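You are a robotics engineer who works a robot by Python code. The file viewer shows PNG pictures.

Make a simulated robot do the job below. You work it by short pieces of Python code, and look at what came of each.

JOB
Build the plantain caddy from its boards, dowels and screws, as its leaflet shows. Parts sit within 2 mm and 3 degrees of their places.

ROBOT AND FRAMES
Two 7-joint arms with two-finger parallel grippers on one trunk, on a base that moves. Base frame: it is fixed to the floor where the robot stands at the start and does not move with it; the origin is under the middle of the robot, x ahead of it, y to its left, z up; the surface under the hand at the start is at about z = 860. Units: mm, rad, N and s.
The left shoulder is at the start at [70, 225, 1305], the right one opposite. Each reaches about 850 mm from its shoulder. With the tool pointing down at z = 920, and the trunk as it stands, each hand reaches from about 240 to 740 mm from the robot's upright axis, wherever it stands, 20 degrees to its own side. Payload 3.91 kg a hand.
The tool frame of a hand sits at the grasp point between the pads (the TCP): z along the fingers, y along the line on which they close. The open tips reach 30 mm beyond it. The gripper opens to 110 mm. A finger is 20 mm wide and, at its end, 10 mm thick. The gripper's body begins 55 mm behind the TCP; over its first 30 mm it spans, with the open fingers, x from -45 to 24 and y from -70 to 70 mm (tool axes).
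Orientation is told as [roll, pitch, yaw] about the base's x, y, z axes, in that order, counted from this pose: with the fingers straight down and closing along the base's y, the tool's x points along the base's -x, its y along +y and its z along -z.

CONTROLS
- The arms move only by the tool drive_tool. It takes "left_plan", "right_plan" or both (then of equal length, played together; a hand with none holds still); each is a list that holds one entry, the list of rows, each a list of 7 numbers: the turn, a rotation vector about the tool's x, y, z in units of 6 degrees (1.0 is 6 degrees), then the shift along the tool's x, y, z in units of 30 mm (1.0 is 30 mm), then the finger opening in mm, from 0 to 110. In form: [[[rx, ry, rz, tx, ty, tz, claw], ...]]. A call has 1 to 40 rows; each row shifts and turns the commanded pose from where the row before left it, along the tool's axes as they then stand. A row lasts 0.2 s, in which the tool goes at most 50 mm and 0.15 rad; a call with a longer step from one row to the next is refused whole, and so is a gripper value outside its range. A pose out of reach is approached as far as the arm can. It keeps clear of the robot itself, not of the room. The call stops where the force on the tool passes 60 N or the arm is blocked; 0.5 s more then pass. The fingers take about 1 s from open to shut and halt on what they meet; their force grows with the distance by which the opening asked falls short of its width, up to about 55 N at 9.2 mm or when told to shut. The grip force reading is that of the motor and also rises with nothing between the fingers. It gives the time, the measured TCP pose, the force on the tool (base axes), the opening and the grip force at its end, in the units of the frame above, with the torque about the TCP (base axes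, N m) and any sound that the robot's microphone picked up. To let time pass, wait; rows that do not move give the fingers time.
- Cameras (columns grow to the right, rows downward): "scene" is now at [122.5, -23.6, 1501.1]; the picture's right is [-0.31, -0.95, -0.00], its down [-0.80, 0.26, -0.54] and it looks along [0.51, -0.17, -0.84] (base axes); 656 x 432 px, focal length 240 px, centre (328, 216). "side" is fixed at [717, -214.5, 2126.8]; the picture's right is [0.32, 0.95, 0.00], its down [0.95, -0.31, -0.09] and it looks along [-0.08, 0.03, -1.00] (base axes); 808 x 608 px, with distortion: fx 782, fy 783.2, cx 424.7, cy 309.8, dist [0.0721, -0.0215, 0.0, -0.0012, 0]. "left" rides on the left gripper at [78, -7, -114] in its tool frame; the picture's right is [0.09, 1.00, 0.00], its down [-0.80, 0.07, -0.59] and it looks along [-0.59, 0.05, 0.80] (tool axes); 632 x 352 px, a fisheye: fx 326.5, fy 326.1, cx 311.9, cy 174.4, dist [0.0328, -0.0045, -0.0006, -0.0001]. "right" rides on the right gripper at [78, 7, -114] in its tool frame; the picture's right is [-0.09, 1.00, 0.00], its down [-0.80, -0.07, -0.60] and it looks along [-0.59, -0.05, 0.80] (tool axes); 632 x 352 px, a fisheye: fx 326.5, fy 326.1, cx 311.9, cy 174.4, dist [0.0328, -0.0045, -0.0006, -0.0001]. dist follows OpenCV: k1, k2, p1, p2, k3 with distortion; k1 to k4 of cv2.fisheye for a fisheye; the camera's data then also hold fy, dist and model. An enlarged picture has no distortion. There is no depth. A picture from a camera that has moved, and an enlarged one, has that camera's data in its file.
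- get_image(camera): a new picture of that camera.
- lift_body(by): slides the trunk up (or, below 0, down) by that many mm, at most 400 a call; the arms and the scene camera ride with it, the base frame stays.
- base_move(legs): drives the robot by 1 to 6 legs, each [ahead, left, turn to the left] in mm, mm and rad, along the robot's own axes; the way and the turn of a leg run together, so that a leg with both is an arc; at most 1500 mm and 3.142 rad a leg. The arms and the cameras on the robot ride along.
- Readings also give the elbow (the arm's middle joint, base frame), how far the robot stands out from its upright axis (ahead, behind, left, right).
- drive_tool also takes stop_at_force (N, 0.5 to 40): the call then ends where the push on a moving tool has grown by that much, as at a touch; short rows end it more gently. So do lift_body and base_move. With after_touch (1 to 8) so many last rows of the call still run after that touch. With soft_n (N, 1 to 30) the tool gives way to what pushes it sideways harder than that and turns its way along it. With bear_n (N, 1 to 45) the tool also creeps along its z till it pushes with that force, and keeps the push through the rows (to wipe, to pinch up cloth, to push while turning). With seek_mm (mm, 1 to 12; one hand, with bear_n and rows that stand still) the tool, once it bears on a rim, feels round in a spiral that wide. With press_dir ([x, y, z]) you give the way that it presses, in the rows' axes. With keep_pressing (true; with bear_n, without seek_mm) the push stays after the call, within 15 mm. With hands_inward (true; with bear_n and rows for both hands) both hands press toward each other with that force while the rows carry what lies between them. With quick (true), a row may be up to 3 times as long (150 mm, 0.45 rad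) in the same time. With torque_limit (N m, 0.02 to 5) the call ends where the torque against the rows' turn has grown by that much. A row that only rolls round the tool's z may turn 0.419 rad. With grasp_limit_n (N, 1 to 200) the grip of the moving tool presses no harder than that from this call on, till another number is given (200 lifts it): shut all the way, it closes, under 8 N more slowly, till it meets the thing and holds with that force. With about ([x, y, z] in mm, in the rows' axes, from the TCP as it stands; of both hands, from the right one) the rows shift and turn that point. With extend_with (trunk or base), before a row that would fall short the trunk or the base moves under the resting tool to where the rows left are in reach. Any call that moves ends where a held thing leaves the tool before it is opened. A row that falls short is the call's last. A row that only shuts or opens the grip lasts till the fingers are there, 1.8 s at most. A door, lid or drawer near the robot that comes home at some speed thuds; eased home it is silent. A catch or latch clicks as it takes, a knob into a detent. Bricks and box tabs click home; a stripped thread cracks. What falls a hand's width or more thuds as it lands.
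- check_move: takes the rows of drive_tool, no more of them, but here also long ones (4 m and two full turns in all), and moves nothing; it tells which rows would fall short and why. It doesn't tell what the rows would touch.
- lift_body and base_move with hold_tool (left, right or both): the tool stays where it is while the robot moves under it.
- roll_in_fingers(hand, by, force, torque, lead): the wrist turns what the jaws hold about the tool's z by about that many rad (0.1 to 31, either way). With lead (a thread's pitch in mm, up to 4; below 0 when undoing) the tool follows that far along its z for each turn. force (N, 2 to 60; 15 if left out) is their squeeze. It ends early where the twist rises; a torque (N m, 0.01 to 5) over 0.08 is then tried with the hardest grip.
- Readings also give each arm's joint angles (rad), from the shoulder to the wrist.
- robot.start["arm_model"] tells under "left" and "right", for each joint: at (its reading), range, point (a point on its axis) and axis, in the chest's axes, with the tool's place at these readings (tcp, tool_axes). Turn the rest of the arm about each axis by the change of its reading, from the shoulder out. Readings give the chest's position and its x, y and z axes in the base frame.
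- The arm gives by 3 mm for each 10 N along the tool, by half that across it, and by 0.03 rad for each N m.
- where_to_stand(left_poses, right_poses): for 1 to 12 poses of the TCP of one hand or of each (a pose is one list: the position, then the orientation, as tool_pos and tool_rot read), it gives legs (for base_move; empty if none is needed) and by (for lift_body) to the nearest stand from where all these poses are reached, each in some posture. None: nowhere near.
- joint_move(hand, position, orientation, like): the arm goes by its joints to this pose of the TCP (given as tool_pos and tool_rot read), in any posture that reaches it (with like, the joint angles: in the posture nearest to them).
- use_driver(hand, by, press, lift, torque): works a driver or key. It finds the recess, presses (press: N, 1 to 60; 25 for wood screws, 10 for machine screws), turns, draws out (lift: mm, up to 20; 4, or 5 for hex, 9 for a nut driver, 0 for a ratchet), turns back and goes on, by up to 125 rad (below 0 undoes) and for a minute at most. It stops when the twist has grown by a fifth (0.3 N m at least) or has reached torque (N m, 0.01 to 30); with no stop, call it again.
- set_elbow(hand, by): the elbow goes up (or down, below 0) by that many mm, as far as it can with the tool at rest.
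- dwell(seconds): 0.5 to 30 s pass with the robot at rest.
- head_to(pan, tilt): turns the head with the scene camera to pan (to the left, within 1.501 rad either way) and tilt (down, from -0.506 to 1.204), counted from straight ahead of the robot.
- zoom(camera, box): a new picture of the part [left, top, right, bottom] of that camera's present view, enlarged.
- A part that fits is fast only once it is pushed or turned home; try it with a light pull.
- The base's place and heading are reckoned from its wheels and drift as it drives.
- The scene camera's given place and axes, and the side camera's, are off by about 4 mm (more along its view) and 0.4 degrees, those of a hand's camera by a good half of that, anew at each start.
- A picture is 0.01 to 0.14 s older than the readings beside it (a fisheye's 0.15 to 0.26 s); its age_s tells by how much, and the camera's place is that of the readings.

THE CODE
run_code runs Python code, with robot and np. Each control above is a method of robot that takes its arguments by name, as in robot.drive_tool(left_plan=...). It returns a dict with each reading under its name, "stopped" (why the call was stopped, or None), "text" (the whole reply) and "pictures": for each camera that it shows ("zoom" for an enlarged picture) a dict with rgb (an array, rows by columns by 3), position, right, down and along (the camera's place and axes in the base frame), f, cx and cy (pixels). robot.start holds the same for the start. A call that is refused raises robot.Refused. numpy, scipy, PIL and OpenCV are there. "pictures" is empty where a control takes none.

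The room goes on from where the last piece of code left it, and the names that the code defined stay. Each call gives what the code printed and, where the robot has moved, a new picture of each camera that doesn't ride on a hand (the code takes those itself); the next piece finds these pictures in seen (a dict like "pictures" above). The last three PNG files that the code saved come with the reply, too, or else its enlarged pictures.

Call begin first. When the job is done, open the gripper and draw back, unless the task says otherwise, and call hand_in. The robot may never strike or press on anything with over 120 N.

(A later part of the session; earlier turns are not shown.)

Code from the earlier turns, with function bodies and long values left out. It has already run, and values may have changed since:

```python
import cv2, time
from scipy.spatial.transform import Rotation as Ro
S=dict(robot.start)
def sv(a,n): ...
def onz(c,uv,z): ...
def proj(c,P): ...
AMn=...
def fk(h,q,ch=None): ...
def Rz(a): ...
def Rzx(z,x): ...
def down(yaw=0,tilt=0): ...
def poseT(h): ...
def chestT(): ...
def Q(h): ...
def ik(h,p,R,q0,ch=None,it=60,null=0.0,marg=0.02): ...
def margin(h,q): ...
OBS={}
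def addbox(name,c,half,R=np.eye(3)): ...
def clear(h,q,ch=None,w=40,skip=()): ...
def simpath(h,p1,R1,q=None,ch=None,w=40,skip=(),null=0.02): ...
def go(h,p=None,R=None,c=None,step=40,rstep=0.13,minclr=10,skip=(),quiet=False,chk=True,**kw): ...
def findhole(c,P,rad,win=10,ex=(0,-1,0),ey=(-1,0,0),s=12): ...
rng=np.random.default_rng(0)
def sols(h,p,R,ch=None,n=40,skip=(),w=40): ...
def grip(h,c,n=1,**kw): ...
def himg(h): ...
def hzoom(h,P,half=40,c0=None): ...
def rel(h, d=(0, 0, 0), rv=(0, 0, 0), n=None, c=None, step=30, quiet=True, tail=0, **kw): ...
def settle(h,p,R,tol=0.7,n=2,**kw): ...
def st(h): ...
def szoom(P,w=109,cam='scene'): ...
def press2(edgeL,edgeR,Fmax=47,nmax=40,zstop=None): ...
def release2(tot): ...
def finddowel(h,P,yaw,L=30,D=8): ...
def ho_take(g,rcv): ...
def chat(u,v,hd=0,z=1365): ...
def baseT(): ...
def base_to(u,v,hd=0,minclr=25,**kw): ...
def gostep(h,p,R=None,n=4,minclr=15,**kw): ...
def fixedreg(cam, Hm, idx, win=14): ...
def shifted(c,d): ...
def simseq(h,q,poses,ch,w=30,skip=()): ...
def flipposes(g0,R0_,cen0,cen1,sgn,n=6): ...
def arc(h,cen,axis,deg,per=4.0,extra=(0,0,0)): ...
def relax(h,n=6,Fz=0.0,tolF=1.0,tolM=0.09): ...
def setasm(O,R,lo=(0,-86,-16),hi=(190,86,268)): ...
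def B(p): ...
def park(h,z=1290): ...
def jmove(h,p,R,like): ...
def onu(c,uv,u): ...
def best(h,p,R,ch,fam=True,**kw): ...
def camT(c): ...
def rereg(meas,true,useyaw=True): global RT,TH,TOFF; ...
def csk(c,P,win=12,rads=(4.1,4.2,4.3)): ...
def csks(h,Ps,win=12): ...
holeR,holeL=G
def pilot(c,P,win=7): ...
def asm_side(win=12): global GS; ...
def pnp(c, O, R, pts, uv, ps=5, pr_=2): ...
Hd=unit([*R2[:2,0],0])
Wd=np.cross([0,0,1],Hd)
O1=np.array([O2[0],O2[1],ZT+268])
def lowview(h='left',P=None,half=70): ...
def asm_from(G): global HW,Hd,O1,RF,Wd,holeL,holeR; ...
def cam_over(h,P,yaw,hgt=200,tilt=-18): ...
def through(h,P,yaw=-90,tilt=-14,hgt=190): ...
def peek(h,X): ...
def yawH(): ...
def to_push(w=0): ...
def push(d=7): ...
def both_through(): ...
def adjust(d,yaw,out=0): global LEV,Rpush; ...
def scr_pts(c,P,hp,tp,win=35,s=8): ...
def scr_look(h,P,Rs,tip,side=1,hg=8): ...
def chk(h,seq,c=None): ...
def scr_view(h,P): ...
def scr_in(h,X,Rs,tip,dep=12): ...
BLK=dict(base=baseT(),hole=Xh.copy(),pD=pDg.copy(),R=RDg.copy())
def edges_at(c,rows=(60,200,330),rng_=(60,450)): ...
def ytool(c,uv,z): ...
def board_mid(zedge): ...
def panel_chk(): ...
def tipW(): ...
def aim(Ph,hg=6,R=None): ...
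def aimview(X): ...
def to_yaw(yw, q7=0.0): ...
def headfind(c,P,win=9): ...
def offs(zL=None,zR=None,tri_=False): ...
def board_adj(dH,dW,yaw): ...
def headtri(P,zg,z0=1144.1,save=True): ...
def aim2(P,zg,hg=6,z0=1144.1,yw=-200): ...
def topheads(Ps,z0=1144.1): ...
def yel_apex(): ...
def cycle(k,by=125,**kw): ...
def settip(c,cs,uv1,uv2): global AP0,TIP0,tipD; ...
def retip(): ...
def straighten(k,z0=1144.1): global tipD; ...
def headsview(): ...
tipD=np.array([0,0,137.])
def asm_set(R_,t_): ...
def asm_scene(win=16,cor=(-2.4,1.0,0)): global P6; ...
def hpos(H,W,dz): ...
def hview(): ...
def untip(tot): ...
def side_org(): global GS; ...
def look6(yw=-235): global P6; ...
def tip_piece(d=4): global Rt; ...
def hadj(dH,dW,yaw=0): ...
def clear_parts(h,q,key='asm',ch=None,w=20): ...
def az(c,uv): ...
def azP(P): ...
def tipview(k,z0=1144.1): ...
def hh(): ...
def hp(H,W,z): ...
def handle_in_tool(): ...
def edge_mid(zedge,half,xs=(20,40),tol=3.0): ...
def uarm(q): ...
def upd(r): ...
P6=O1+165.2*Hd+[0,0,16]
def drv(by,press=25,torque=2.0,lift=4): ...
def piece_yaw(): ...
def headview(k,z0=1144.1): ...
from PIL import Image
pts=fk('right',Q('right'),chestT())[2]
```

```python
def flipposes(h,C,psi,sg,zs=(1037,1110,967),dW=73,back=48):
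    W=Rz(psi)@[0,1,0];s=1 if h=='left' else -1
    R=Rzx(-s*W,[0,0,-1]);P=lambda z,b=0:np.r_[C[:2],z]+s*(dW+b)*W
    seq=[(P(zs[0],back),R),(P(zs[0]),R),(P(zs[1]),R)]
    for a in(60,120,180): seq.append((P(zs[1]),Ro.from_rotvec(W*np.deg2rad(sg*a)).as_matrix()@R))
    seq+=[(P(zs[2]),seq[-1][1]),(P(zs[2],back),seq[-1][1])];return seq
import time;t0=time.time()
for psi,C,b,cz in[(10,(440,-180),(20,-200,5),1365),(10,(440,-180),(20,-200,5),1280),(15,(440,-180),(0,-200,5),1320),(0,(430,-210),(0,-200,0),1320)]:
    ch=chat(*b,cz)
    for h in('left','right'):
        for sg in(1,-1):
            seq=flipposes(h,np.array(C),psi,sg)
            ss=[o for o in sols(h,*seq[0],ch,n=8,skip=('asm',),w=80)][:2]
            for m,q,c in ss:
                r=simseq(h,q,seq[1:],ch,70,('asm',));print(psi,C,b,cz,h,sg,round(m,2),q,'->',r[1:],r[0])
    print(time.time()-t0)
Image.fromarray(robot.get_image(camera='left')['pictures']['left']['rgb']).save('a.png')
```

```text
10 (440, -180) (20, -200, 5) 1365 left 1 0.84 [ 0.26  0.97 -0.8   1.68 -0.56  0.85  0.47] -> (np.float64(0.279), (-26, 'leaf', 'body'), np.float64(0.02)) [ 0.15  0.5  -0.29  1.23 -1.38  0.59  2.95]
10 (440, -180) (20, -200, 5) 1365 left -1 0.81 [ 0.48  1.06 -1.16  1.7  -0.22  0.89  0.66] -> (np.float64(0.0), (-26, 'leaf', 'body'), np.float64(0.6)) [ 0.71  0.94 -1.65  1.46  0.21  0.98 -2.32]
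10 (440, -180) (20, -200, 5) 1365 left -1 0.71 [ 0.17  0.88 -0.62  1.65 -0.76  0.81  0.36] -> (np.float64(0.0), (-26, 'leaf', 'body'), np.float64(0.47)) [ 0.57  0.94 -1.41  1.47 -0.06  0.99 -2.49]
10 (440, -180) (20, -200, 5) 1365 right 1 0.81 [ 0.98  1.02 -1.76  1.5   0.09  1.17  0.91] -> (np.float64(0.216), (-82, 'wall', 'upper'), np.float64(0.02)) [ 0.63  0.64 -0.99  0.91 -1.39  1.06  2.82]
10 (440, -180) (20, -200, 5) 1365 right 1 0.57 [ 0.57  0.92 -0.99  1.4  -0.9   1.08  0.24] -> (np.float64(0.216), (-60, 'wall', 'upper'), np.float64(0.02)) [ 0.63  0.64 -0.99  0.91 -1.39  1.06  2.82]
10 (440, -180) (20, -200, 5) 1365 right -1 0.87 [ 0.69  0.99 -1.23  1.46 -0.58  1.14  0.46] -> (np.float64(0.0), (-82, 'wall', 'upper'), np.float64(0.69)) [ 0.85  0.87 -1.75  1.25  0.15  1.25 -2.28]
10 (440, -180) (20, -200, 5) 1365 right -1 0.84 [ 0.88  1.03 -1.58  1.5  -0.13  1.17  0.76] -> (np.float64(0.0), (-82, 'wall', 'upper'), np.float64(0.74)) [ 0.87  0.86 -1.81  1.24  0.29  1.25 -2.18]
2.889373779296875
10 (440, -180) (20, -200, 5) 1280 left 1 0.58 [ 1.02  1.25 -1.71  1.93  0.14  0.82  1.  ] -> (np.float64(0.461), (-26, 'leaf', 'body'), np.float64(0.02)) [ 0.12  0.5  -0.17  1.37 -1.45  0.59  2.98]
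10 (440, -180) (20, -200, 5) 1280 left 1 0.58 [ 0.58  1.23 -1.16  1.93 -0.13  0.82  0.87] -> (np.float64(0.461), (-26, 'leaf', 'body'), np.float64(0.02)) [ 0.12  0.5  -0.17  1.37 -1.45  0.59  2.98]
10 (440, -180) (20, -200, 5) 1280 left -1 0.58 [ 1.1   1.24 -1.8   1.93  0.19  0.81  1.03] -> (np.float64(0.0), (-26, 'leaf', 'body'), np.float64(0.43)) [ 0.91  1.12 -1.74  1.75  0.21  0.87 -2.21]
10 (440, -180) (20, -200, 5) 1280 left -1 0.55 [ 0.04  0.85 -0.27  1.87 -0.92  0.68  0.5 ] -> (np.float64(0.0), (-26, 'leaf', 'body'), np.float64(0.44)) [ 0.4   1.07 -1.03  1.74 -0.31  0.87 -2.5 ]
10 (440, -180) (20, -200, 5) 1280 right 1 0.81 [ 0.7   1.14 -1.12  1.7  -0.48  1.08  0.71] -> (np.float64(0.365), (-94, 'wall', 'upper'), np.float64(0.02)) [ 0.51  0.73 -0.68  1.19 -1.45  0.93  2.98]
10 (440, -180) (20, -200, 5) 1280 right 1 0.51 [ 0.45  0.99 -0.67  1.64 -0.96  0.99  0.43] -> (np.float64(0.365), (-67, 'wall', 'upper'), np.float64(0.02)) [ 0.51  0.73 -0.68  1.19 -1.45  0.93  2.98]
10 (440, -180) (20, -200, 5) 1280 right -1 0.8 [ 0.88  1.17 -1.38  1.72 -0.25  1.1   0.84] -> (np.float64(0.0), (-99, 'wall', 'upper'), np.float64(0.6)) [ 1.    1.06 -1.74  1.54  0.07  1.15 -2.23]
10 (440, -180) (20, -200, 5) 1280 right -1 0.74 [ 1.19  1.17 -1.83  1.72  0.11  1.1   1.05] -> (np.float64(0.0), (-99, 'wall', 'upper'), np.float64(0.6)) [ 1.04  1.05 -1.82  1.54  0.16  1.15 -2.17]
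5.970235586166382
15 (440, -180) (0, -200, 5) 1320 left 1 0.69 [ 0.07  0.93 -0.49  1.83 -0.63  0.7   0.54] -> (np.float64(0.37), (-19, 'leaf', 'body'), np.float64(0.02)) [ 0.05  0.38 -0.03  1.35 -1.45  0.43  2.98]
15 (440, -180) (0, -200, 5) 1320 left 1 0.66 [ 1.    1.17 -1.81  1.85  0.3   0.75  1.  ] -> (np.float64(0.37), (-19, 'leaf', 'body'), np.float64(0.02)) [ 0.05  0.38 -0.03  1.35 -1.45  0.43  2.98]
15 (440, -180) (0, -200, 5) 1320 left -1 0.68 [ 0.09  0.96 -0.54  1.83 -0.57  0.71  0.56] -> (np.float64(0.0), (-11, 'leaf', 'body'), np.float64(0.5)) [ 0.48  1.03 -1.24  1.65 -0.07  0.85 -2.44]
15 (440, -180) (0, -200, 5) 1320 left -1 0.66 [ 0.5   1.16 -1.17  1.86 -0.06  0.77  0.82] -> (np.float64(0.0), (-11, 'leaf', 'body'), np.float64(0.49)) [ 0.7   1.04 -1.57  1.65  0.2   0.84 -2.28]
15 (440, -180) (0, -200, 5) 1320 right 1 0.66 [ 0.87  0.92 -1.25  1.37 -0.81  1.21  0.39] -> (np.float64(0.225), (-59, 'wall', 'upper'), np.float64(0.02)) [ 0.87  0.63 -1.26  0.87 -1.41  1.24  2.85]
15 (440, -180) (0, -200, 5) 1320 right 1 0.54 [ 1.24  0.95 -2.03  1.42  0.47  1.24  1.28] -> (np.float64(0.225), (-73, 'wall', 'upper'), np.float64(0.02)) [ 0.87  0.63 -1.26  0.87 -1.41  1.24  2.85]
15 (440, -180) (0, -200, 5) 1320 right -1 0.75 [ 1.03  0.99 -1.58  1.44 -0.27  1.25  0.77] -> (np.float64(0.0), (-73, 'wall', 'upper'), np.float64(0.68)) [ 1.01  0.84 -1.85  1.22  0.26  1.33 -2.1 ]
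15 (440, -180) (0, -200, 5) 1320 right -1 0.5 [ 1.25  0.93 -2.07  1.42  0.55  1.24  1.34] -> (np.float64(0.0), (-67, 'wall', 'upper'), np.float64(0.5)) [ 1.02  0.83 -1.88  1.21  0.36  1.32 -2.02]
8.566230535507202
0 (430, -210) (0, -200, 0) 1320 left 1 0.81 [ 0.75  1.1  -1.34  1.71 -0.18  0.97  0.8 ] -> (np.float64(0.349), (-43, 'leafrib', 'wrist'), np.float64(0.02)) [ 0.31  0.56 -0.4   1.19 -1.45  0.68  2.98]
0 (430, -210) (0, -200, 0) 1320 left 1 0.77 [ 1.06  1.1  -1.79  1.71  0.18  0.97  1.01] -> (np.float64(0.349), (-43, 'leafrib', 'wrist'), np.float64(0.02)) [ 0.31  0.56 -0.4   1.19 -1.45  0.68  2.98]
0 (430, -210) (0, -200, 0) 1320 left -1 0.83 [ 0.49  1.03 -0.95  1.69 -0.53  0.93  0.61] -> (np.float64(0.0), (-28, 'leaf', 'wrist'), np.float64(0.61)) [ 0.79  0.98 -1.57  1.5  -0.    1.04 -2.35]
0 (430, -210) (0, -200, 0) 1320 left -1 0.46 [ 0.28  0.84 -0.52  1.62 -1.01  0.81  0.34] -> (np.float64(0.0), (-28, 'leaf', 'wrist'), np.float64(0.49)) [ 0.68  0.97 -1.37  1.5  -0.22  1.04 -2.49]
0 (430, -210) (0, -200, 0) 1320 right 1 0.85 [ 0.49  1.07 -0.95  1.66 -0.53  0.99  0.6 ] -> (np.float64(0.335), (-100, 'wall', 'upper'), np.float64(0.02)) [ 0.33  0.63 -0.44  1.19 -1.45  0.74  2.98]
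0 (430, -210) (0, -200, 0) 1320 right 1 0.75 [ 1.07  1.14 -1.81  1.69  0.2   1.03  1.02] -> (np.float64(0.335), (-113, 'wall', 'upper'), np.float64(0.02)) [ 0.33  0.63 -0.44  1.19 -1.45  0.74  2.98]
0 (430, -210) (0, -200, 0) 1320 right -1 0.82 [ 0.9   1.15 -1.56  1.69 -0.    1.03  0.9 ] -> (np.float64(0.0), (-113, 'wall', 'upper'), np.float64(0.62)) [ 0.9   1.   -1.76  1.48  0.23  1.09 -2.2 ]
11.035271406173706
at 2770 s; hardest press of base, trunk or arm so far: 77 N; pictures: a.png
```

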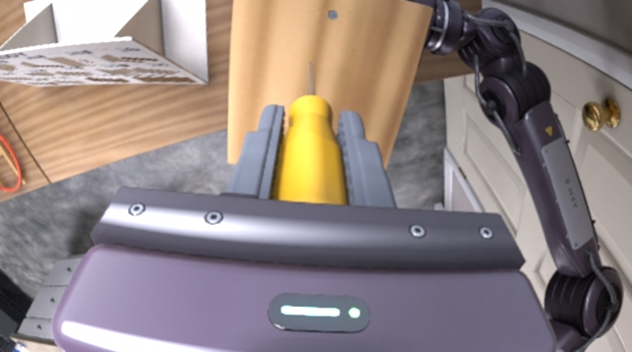

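```python
def evalflip(x,verbose=False):
    psi,cu,cv,bu,bv,bh,cz=x;ch=chat(bu,bv,bh,cz);res=[]
    for h,q in(('left',np.array([0.7,1.0,-1.5,1.7,0,0.9,0.8])),('right',np.array([0.9,0.8,-1.7,1.4,0,1.1,0.8]))):
        seq=flipposes(h,np.array([cu,cv]),psi,-1,zs=(1037,1065,967),back=45);mc=(1e9,);mm=9;em=0
        for i,(p,R) in enumerate(seq):
            q,e=ik(h,p,R,q,ch,it=25 if i==0 else 10,null=0.05);c=clear(h,q,ch,75,('asm',));em=max(em,e);mm=min(mm,margin(h,q).min())
            if c[0]<mc[0]: mc=c+(i,)
            if verbose: print(h,i,q,c,round(e,3))
        res.append((mc,round(mm,2),round(em,3)))
    sc=min(r[0][0] for r in res);sc=min(sc,min(r[1] for r in res)*200)-1000*max(0,max(r[2] for r in res)-0.004)
    return sc,res
t0=time.time();out=[]
x=np.array([10,400,-220,0,-60,-10,1365.]);bs,br=evalflip(x);print(bs,br)
lo=np.array([-25,385,-330,-150,-200,-35,1250]);hi=np.array([35,470,-120,120,100,20,1430])
while time.time()-t0<60:
    y=np.clip(x+rng.normal(size=7)*[4,10,15,25,25,5,25]*rng.choice([0.4,1]),lo,hi);s,r=evalflip(y)
    if s>=bs: x,bs,br=y,s,r
print(np.round(x),bs,br);evalflip(x,True)
Image.fromarray(robot.get_image(camera='scene')['pictures']['scene']['rgb']).save('a.png')
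```

```text
22.0 [((26, 'leaf', 'body', 7), np.float64(0.56), np.float64(0.0)), ((35, 'knob', 'fore', 7), np.float64(0.11), np.float64(0.0))]
[  23.  387. -181.   -7.  -71.   20. 1356.] 52 [((52, 'table', 'blk', 6), np.float64(0.44), np.float64(0.0)), ((52, 'table', 'blk', 6), np.float64(0.27), np.float64(0.0))]
left 0 [ 0.64  0.66 -1.56  1.84  0.04  0.36  0.66] (71, 'table', 'cam') 0.0
left 1 [ 0.64  0.52 -1.55  1.76  0.03  0.3   0.66] (71, 'table', 'cam') 0.0
left 2 [ 0.66  0.55 -1.53  1.84  0.01  0.24  0.69] (98, 'leaf', 'body') 0.0
left 3 [ 0.82  0.54 -1.73  1.84  0.18  0.23 -0.25] (72, 'leaf', 'cam') 0.0
left 4 [ 0.97  0.51 -1.92  1.83  0.35  0.21 -1.2 ] (103, 'leaf', 'body') 0.0
left 5 [ 1.11  0.45 -2.09  1.82  0.51  0.18 -2.15] (98, 'leaf', 'body') 0.0
left 6 [ 0.9   0.34 -2.11  1.5   0.59  0.36 -2.18] (52, 'table', 'blk') 0.0
left 7 [ 0.91  0.47 -2.13  1.58  0.59  0.41 -2.21] (52, 'table', 'blk') 0.0
right 0 [ 0.95  1.4  -1.84  1.39 -0.02  1.63  0.68] (64, 'wall', 'upper') 0.0
right 1 [ 0.96  1.41 -1.84  1.52 -0.01  1.51  0.68] (63, 'wall', 'upper') 0.0
right 2 [ 1.11  1.48 -1.92  1.6  -0.12  1.5   0.65] (55, 'wall', 'upper') 0.0
right 3 [ 1.27  1.47 -2.15  1.6   0.16  1.5  -0.19] (56, 'wall', 'upper') 0.0
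right 4 [ 1.3   1.43 -2.28  1.57  0.59  1.49 -0.91] (61, 'wall', 'upper') 0.0
right 5 [ 1.19  1.36 -2.26  1.48  1.06  1.47 -1.58] (72, 'wall', 'upper') 0.0
right 6 [ 0.58  1.16 -1.68  1.18  0.81  1.58 -1.85] (52, 'table', 'blk') 0.0
right 7 [ 0.43  1.14 -1.42  1.05  0.69  1.74 -1.88] (52, 'table', 'blk') 0.0
at 2770 s; hardest press of base, trunk or arm so far: 77 N; pictures: a.png
```

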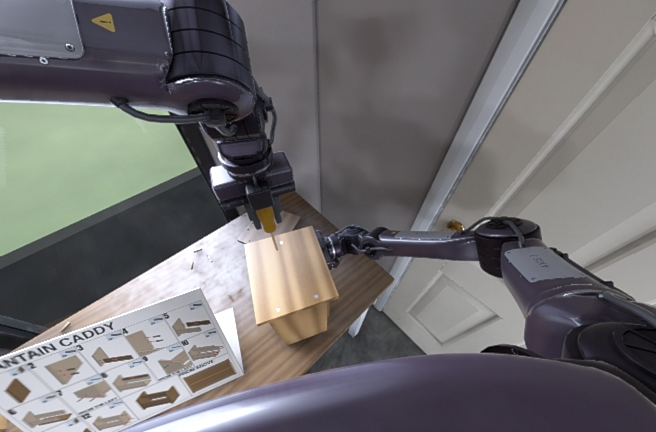

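```python
pR,RR=poseT('right');print(hp(165,-11.7,1052),pR)
Rg=Rzx(Wd,[0,0,-1])
seq=[(hp(165,-122,1052),Rg),(hp(71,-122,1005),Rg),(hp(71,-73,1005),Rg)]
C0=hp(71,0,1005);C1=np.array([402,-200,1005.]);ps0=np.rad2deg(np.arctan2(Hd[1],Hd[0]));print(ps0,C0)
for s in(.33,.66,1):
    Rr=Rz((18-ps0)*s);seq.append((C0+(C1-C0)*s-73*Rr@Wd,Rr@Rg))
seq.append((seq[-1][0]-50*seq[-1][1][:,2],seq[-1][1]))
q=Q('right')
for p,R in seq:
    q,e,c=simpath('right',p,R,q,chestT(),80,('asm',),null=0.05);print(np.round(p),q,e,c)
print(chk('right',seq))
grip('right',50);grip('right',50,n=2);print(st('right'))
Image.fromarray(robot.get_image(camera='right')['pictures']['right']['rgb']).save('a.png')
```

```text
[ 505.08 -211.87 1052.  ] [ 502.39 -210.93 1052.2 ]
-23.636299725665143 [ 423.66 -163.46 1005.  ]
[ 461. -313. 1052.] [ 0.91  0.73 -1.72  1.17  0.08  1.23  0.88] 0.0 (51, 'knob', 'fore')
[ 375. -275. 1005.] [ 0.78  0.84 -1.79  1.32  0.12  1.17  0.72] 0.0 (39, 'table', 'cam')
[ 394. -230. 1005.] [ 0.77  0.77 -1.78  1.36  0.1   1.06  0.7 ] 0.0 (39, 'table', 'cam')
[ 404. -247. 1005.] [ 0.92  0.62 -1.9   1.14 -0.04  1.32  0.66] 0.0 (39, 'table', 'cam')
[ 414. -260. 1005.] [ 1.02  0.42 -2.06  0.87 -0.08  1.59  0.63] 0.0 (39, 'table', 'cam')
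[ 425. -269. 1005.] [ 0.99  0.16 -2.21  0.45  0.01  1.93  0.68] 0.0 (39, 'table', 'cam')
[ 440. -317. 1005.] [ 1.    0.13 -2.23  0.25 -0.16  1.99  0.53] 0.138 (45, 'table', 'cam')
(16, 'right hand would fall short: row 15, 16 (row 15: joint 6 at its end (1 is at the shoulder); short by 10.0 mm and 0.017 rad; the last pose is in reach with the trunk moved by -150.0 mm; with extend_with the robot looks for a place from which the rows are in rea')
r p=[ 503.9 -210.7 1050.3] z=[ 0.39  0.92 -0.  ] x=[-0. -0. -1.] F=[-0.   0.  -0.2] M=[-0.02 -0.01  0.  ] w=50.6 g=0.0 q=[ 0.92  0.57 -1.76  1.24  0.11  1.    0.89] clr=(-66, 'asm', 'fing')
at 2772 s; hardest press of base, trunk or arm so far: 77 N; pictures: scene, side, a.png
```

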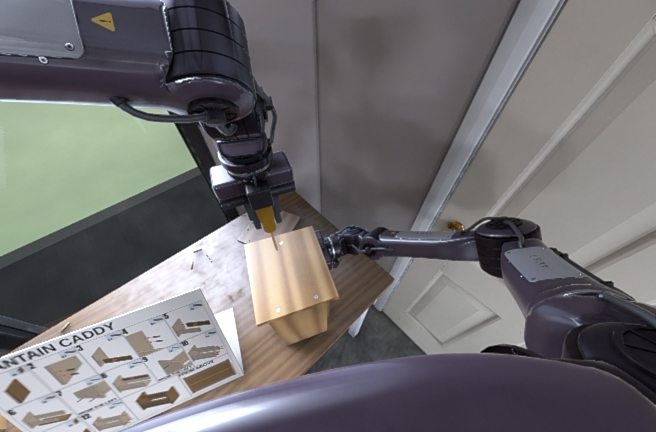

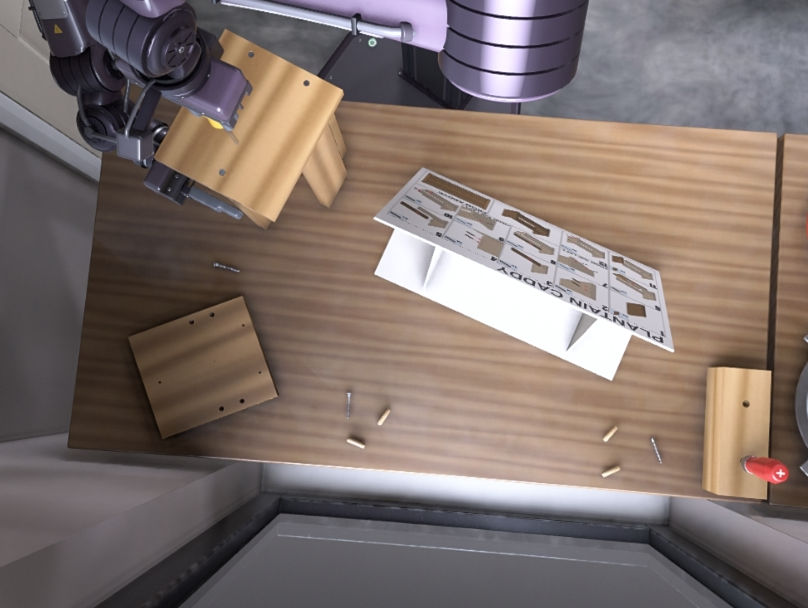

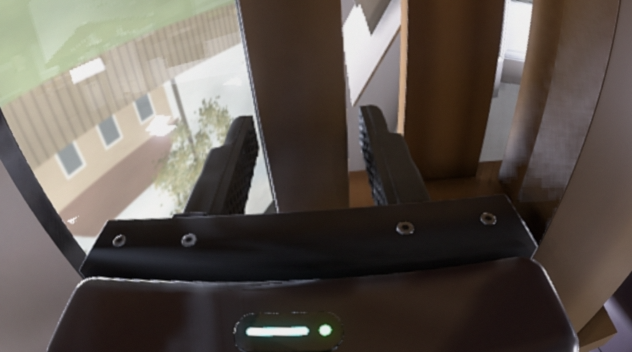

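```python
go('right',hp(165,-125,1052),skip=('asm',))
print(clear_parts('right',Q('right'),w=50))
go('right',hp(185,-130,1200),skip=('asm',))
rel('left',(0,0,35));print(st('left'))
print(B((330,-260,1330)),B((420,220,1345)))
for yw in(0,30,60,90):
    print(yw,simseq('right',Q('right'),[(np.array([470,-330,1250.]),down(yw,45)),(np.array([400,-330,1270.]),down(yw))],chestT(),50))
print(poseT('right')[1])
Image.fromarray(robot.get_image(camera='right')['pictures']['right']['rgb']).save('a.png')
```

```text
r p=[ 460.9 -315.4 1051.7] z=[ 0.38  0.93 -0.  ] x=[-0. -0. -1.] F=[-0.5 -0.4 -0.2] M=[-0.01 -0.02  0.01] w=50.6 g=0.0 q=[ 0.93  0.74 -1.75  1.18  0.08  1.24  0.88] clr=(8, 'asm', 'fing')
{'upper': 270, 'fore': 195, 'wrist': 173, 'wrist2': 123, 'body': 88, 'cam': 132, 'blk': 97, 'fing': 7}
r p=[ 475.2 -330.  1201.3] z=[ 0.38  0.92 -0.01] x=[-0.01 -0.   -1.  ] F=[-0.3  0.5 -0.3] M=[-0.01  0.03  0.05] w=50.6 g=0.0 q=[ 1.17  0.96 -1.67  1.54 -0.03  1.12  1.05] clr=(32, 'asm', 'fing')
l p=[ 477.9 -174.  1345.6] z=[ 0.01 -0.   -1.  ] x=[ 0.94 -0.34  0.01] F=[-0.5  0.7  0. ] M=[-0.01 -0.02  0.04] w=26.7 g=52.3 q=[ 2.42  0.33 -1.96  1.89 -1.24  0.72  0.15] clr=(148, 'asm', 'fing')
[ 251.58 -386.11 1330.  ] [ 574.94  -20.13 1345.  ]
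0 (array([ 2.13,  0.63, -1.91,  1.99, -1.39,  0.41,  2.35]), np.float64(0.0), (34, 'asm', 'fing'), np.float64(0.07))
30 (array([ 2.14,  0.63, -1.92,  1.99, -1.39,  0.41,  1.82]), np.float64(0.0), (35, 'asm', 'fing'), np.float64(0.07))
60 (array([ 2.18,  0.62, -1.97,  1.99, -1.34,  0.44,  1.31]), np.float64(0.0), (36, 'asm', 'fing'), np.float64(0.12))
90 (array([ 2.25,  0.6 , -2.05,  2.  , -1.27,  0.47,  0.81]), np.float64(0.0), (36, 'asm', 'fing'), np.float64(0.2))
[[-0.   -0.93  0.38]
 [-0.    0.38  0.93]
 [-1.    0.   -0.  ]]
at 2776 s; hardest press of base, trunk or arm so far: 77 N; pictures: scene, side, a.png
```

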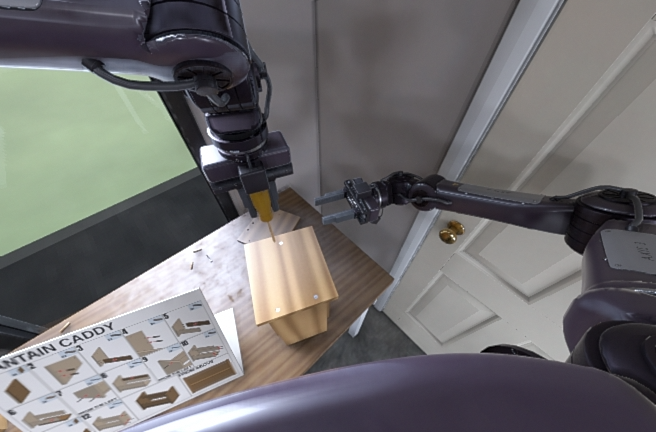

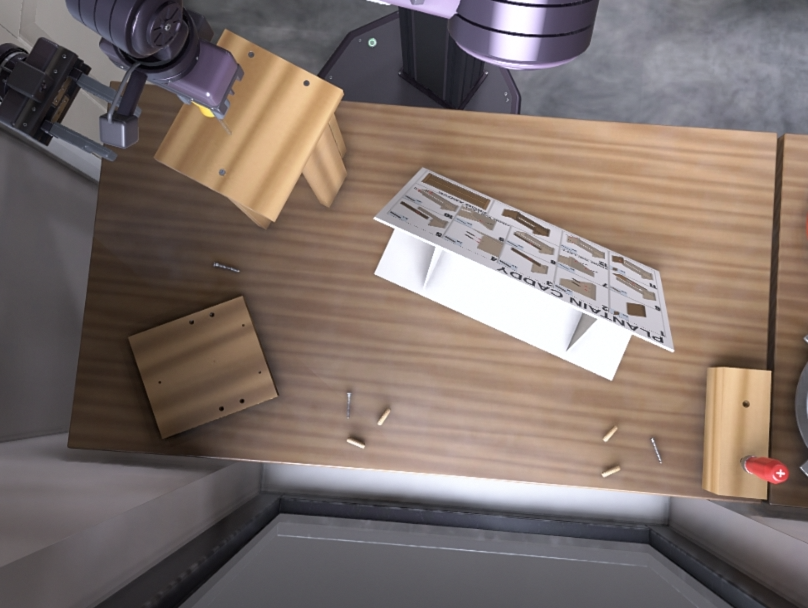

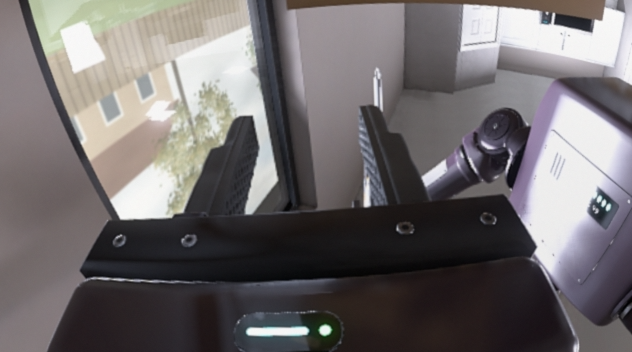

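```python
go('left',B((420,220,1345)))
go('right',[460,-335,1315])
base_to(80,60,0)
base_to(100,320,0)
print(st('left'));print(st('right'))
Image.fromarray(robot.get_image(camera='left')['pictures']['left']['rgb']).save('a.png')
```

```text
l p=[ 574.4  -18.4 1344.2] z=[ 0. -0. -1.] x=[ 0.94 -0.34  0.  ] F=[-1.3 -0.3 -1. ] M=[ 0.01  0.   -0.03] w=26.7 g=53.2 q=[ 2.65  0.76 -2.3   2.05 -1.33  0.68 -0.29] clr=(167, 'asm', 'fing')
r p=[ 462.2 -335.8 1314.6] z=[ 0.38  0.92 -0.01] x=[-0.01 -0.   -1.  ] F=[ 0.1 -0.2 -0.2] M=[ 0.03  0.   -0.03] w=50.6 g=0.0 q=[ 1.33  1.13 -1.6   1.75 -0.07  1.09  1.25] clr=(55, 'wall', 'upper')
base [81.8 53.7 -0.5] (45, 'asm', 'cam', 'right') None
base [ 99. 327.  -0.] (42, 'asm', 'cam', 'right') None
l p=[ 515.5  546.8 1344.6] z=[ 0.   -0.01 -1.  ] x=[0.98 0.19 0.  ] F=[-0.5  0.8 -0.4] M=[-0.01  0.02  0.  ] w=26.7 g=52.9 q=[ 2.66  0.75 -2.32  2.05 -1.32  0.68 -0.29] clr=(283, 'leaf', 'fing')
r p=[ 577.8  216.2 1314.9] z=[-0.14  0.99 -0.  ] x=[-0. -0. -1.] F=[ 0.3  0.4 -0.1] M=[-0.01  0.01 -0.01] w=50.6 g=0.0 q=[ 1.33  1.14 -1.6   1.75 -0.07  1.09  1.25] clr=(81, 'leaf', 'cam')
at 2784 s; hardest press of base, trunk or arm so far: 77 N; pictures: scene, side, a.png
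```

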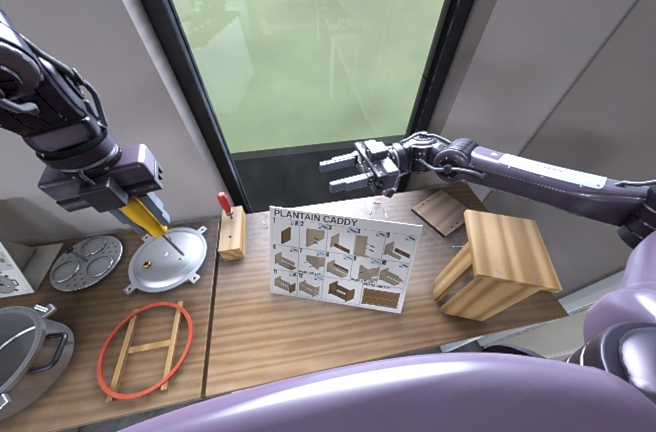

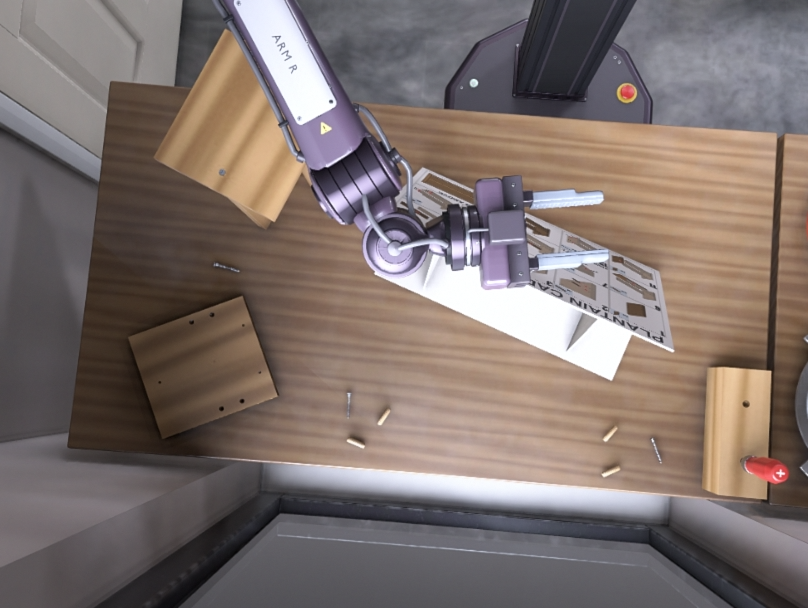

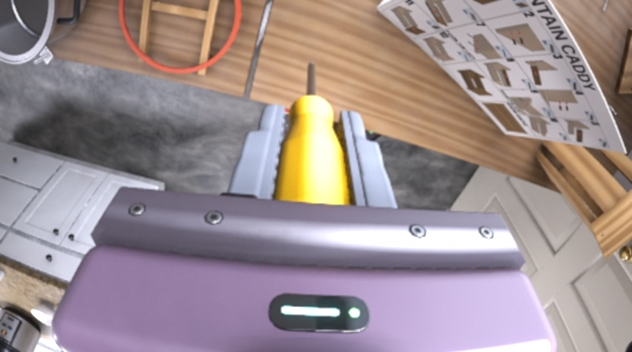

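```python
go('left',[690,550,1200],down(-90))
go('left',[745,554,1105],down(-90),minclr=5)
Image.fromarray(robot.get_image(camera='left')['pictures']['left']['rgb']).save('a.png')
```

```text
l p=[ 691.9  548.8 1199.5] z=[-0.  0. -1.] x=[0. 1. 0.] F=[-0.2  0.  -1.1] M=[-0.01  0.01  0.  ] w=26.7 g=52.6 q=[ 2.    0.45 -2.27  1.29 -1.19  0.5   0.8 ] clr=(159, 'leaf', 'fing')
l p=[ 745.9  553.8 1105.5] z=[ 0.01  0.   -1.  ] x=[-0.  1.  0.] F=[ 0.6 -0.3 -1. ] M=[-0.01  0.01  0.  ] w=26.7 g=52.6 q=[ 1.69  0.28 -2.24  0.83 -1.14  0.5   0.63] clr=(62, 'red', 'fing')
at 2788 s; hardest press of base, trunk or arm so far: 77 N; pictures: scene, side, a.png
```

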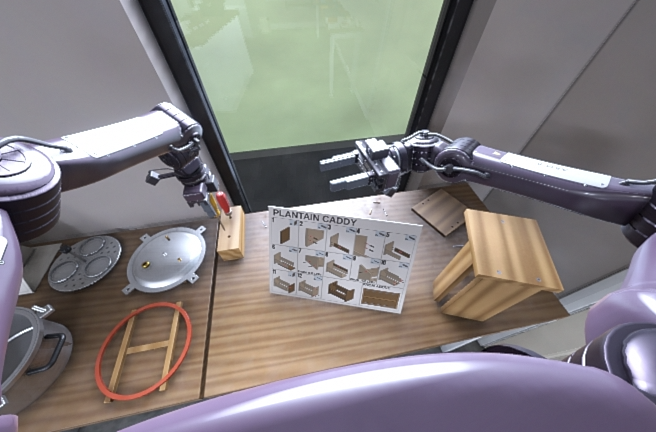

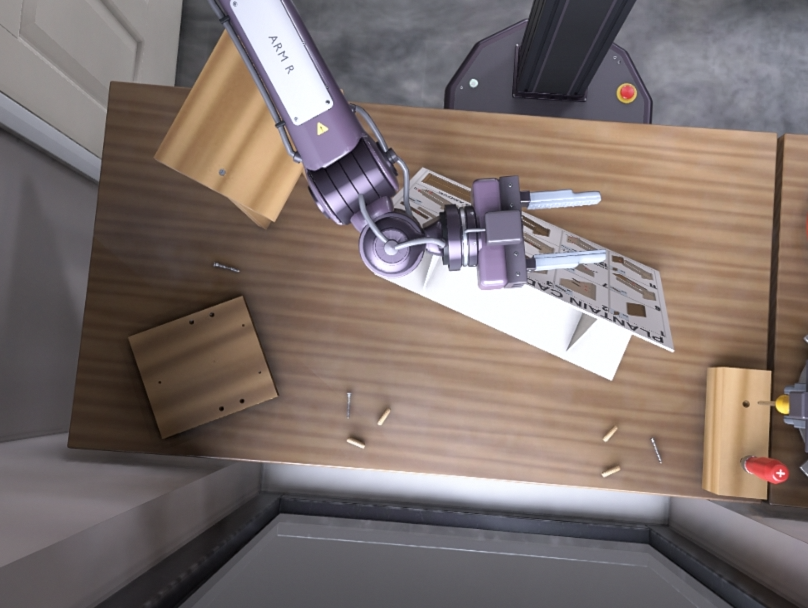

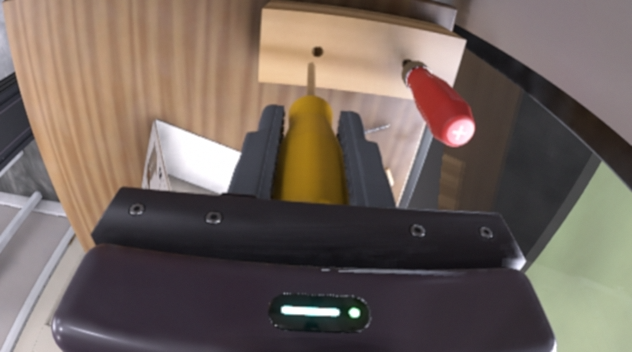

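```python
c0=himg('left');X=onz(c0,(318,51),929.7);print(X)
c=hzoom('left',X,20);X,r,e,im=findhole(c,X,5,12);print(X,r,e)
Rk=down(-90)
go('left',X+[0,0,8]-Rk@tipD,Rk,minclr=0,step=15);settle('left',X+[0,0,8]-Rk@tipD,Rk)
c=hzoom('left',X,20);X2,r,e,im=findhole(c,X,5,12);print(X2,r,e,tipW())
i1=c['rgb'].copy();cv2.drawMarker(i1,tuple(np.int32(proj(c,tipW()))),(255,0,0));cv2.drawMarker(i1,tuple(np.int32(proj(c,X2))),(0,255,0));sv(i1,'z1.png')
cs=szoom(X,30,'side');sv(cs['rgb'],'z2.png')
```

```text
[751.83 553.72 929.7 ]
[751.96 552.66 929.7 ] 5.236177504169139 0.23525756086137695
l p=[ 749.3  553.2 1074.6] z=[ 0.  0. -1.] x=[-0.  1.  0.] F=[ 0.1 -1.1 -0.2] M=[ 0.02 -0.07  0.  ] w=26.7 g=52.5 q=[ 1.61  0.23 -2.27  0.72 -1.1   0.52  0.61] clr=(52, 'red', 'fing')
[750.42 552.65 929.7 ] 5.0790944520254735 0.44841906466873854 [751.48 552.4  937.69]
at 2791 s; hardest press of base, trunk or arm so far: 77 N; pictures: scene, side, z1.png, z2.png
```

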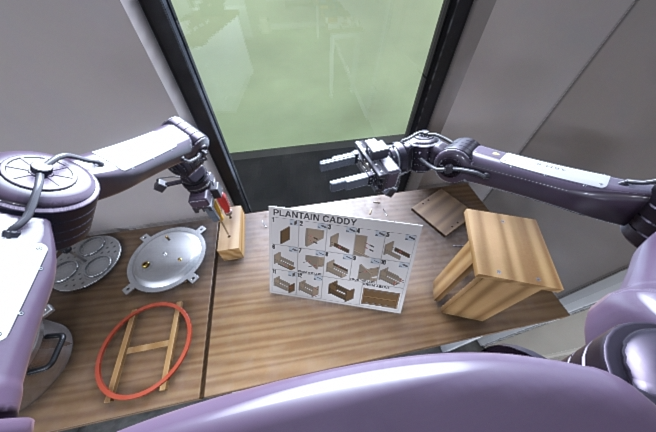

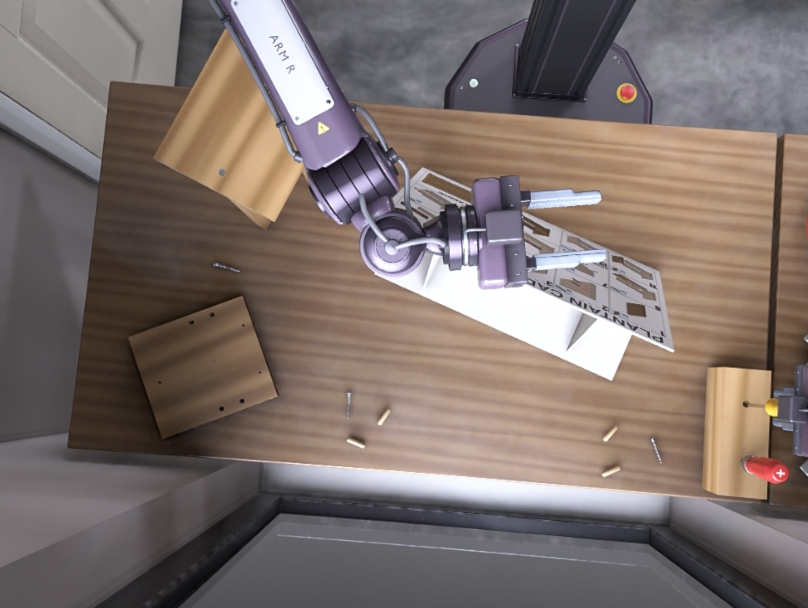

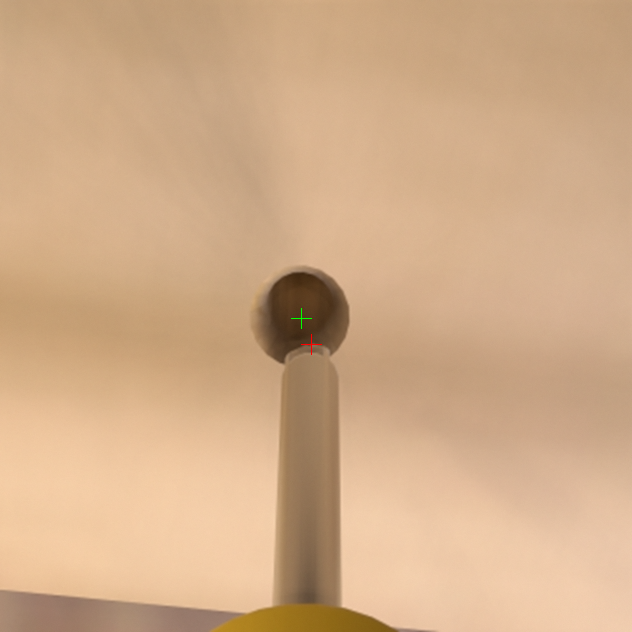

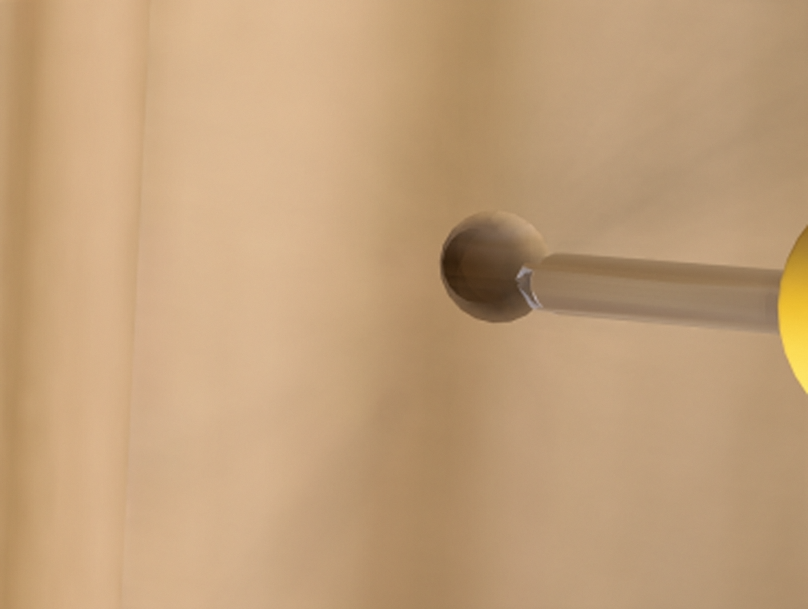

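```python
rel('left',[-1.1,0.2,0],n=1,tail=2)
r=rel('left',[0,0,-25],n=8,stop_at_force=4);print(st('left'))
if not r['stopped']:
    r=rel('left',[0,0,-52],n=14,stop_at_force=5);print(st('left'))
cs=szoom(X+[0,0,40],80);sv(cs['rgb'],'z2.png')
```

```text
l p=[ 750.2  554.  1051.4] z=[ 0.   -0.01 -1.  ] x=[ 0.01  1.   -0.01] F=[-0.2 -0.1 -0.5] M=[ 0.05  0.   -0.03] w=26.7 g=52.7 q=[ 1.55  0.19 -2.29  0.64 -1.06  0.55  0.59] clr=(50, 'red', 'fing')
l p=[ 752.   553.5 1001.8] z=[-0.01 -0.   -1.  ] x=[ 0.  1. -0.] F=[-0.4  1.9  0. ] M=[0.09 0.06 0.02] w=26.7 g=53.2 q=[ 1.37  0.05 -2.42  0.34 -0.97  0.69  0.59] clr=(18, 'red', 'body') STOP stopped in row 14 (left hand): the force
at 2797 s; hardest press of base, trunk or arm so far: 77 N; pictures: scene, side, z2.png
```

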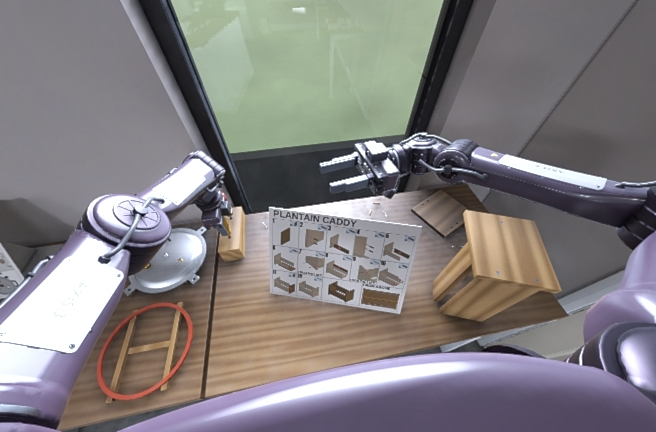

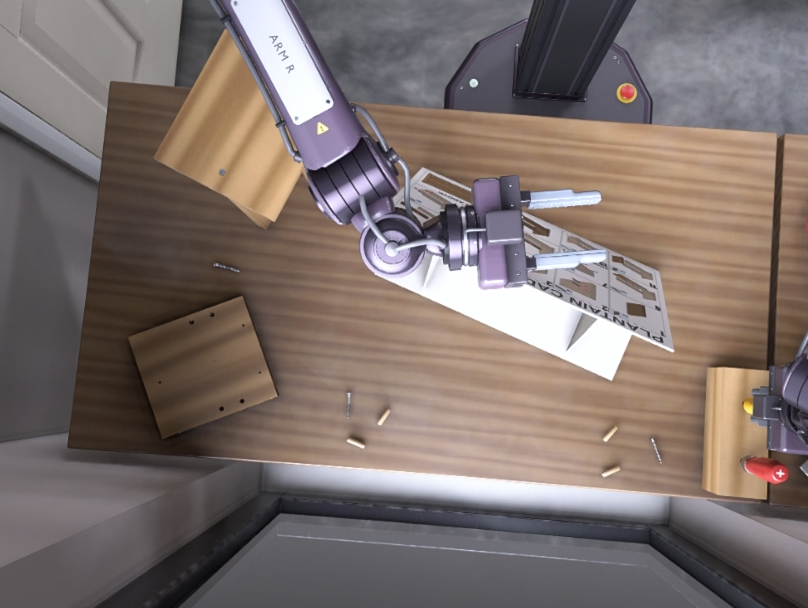

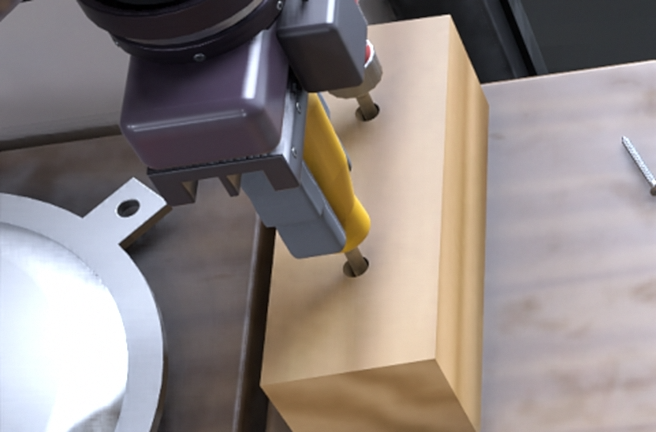

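```python
grip('left',42);grip('left',42,n=1)
rel('left',[0,0,110],step=25);print(st('left'))
BLK['hole2']=X2.copy();BLK['base2']=baseT()
addbox('yellow',[751,553,993],[16,16,65])
go('left',[700,550,1200],quiet=True)
c=hzoom('left',[751,553,1000],70);sv(c['rgb'],'z1.png')
go('left',[520,520,1300],down(-90,45))
# planning: right hand takes the rail at the present heading, from the flip stand
for b in[(0,-60,10),(0,-40,0),(20,-20,-5),(0,-60,-5)]:
    ch=chat(*b,1356);q=np.array([0.9,0.8,-1.7,1.4,0,1.1,0.8]);q,e=ik('right',*seq[1],q,ch,null=0.1);o=[]
    for p,R in seq[1:]:
        q,e,c=simpath('right',p,R,q,ch,80,('asm',),null=0.05);o.append((e,c,round(margin('right',q).min(),2)))
    print(b,o)
```

```text
l p=[ 751.9  552.1 1113. ] z=[-0.01 -0.   -1.  ] x=[ 0.01  1.   -0.  ] F=[-0.4 -0.3  0.1] M=[-0.02  0.    0.01] w=41.6 g=0.1 q=[ 1.64  0.24 -2.18  0.69 -1.22  0.49  0.52] clr=(62, 'red', 'fing')
l p=[ 522.   520.8 1299.3] z=[-0.   -0.71 -0.7 ] x=[-0.01  0.7  -0.71] F=[-0.2 -0.2 -0.3] M=[0.03 0.02 0.  ] w=41.6 g=0.0 q=[ 1.94  1.37 -1.76  2.05 -1.07  0.71  0.95] clr=(234, 'leaf', 'fing')
(0, -60, 10) [(np.float64(0.0), (24, 'wall', 'upper'), np.float64(0.55)), (np.float64(0.0), (26, 'wall', 'upper'), np.float64(0.71)), (np.float64(0.0), (30, 'wall', 'upper'), np.float64(0.86)), (np.float64(0.0), (35, 'wall', 'upper'), np.float64(0.71)), (np.float64(0.0), (39, 'table', 'cam'), np.float64(0.47)), (np.float64(0.0), (39, 'table', 'cam'), np.float64(0.33))]
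(0, -40, 0) [(np.float64(0.0), (29, 'wall', 'upper'), np.float64(0.81)), (np.float64(0.0), (32, 'wall', 'upper'), np.float64(0.77)), (np.float64(0.0), (38, 'wall', 'upper'), np.float64(0.91)), (np.float64(0.0), (39, 'table', 'cam'), np.float64(0.65)), (np.float64(0.0), (39, 'table', 'cam'), np.float64(0.4)), (np.float64(0.0), (39, 'table', 'cam'), np.float64(0.24))]
(20, -20, -5) [(np.float64(0.0), (39, 'table', 'cam'), np.float64(0.83)), (np.float64(0.0), (39, 'table', 'cam'), np.float64(0.79)), (np.float64(0.0), (39, 'table', 'cam'), np.float64(0.86)), (np.float64(0.0), (39, 'table', 'cam'), np.float64(0.61)), (np.float64(0.0), (39, 'table', 'cam'), np.float64(0.36)), (np.float64(0.0), (39, 'table', 'cam'), np.float64(0.2))]
(0, -60, -5) [(np.float64(0.0), (9, 'wall', 'upper'), np.float64(0.8)), (np.float64(0.0), (14, 'wall', 'upper'), np.float64(0.78)), (np.float64(0.0), (22, 'wall', 'upper'), np.float64(0.95)), (np.float64(0.0), (32, 'wall', 'upper'), np.float64(0.69)), (np.float64(0.0), (39, 'table', 'cam'), np.float64(0.42)), (np.float64(0.0), (39, 'table', 'cam'), np.float64(0.26))]
at 2805 s; hardest press of base, trunk or arm so far: 77 N; pictures: scene, side, z1.png
```

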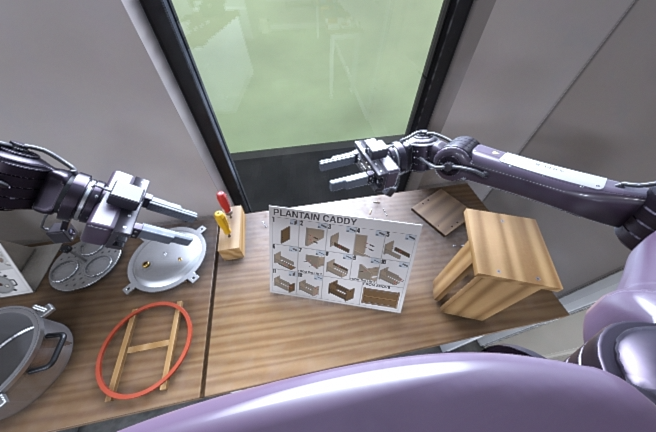

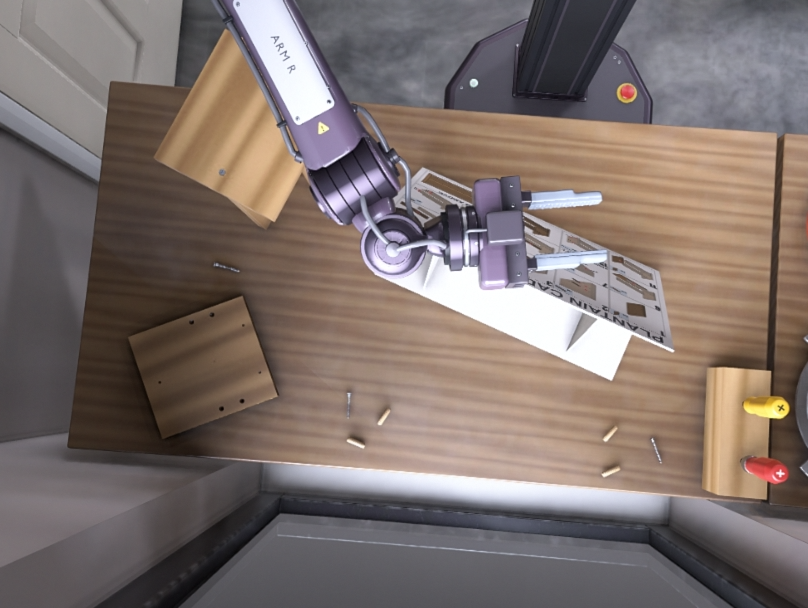

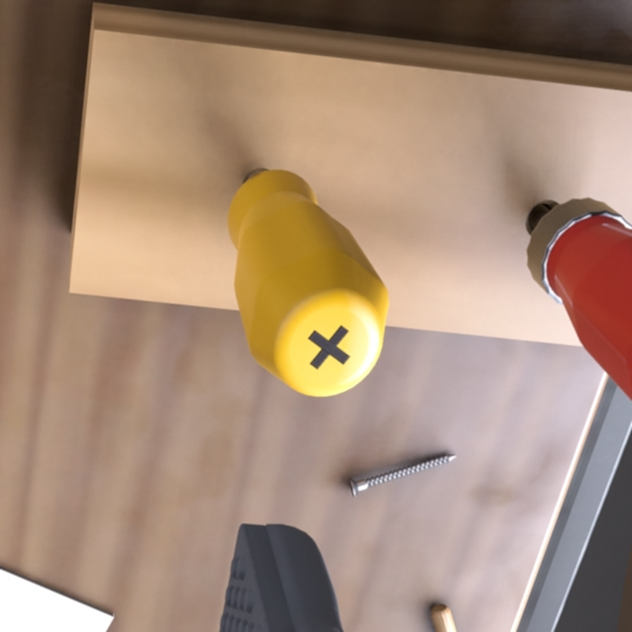

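```python
go('left',B((380,290,1300)),down(-90,90))
base_to(0,-25,8)
upd(robot.head_to(pan=-0.45,tilt=0.85))
c=szoom(hp(90,0,1144),130);sv(c['rgb'],'a.png')
print([np.round(proj(c,P)) for P in(holeR,holeL,P6)],holeR,holeL,P6)
```

```text
l p=[ 479.3  615.4 1298.3] z=[-0. -1. -0.] x=[ 0.  0. -1.] F=[-0.4 -0.2 -0.1] M=[-0.03 -0.03  0.  ] w=41.6 g=0.1 q=[ 1.75  1.73 -2.02  1.88 -0.38  1.38  0.92] clr=(318, 'leaf', 'fing')
base [  1.5 -39.    7.7] (42, 'asm', 'cam', 'right') None
[array([404., 367.]), array([226., 352.]), array([339.,  97.])] [ 354.49 -176.85 1144.1 ] [ 386.56 -103.57 1144.1 ] [ 509.96 -201.23 1144.1 ]
at 2812 s; hardest press of base, trunk or arm so far: 77 N; pictures: scene, side, a.png
```

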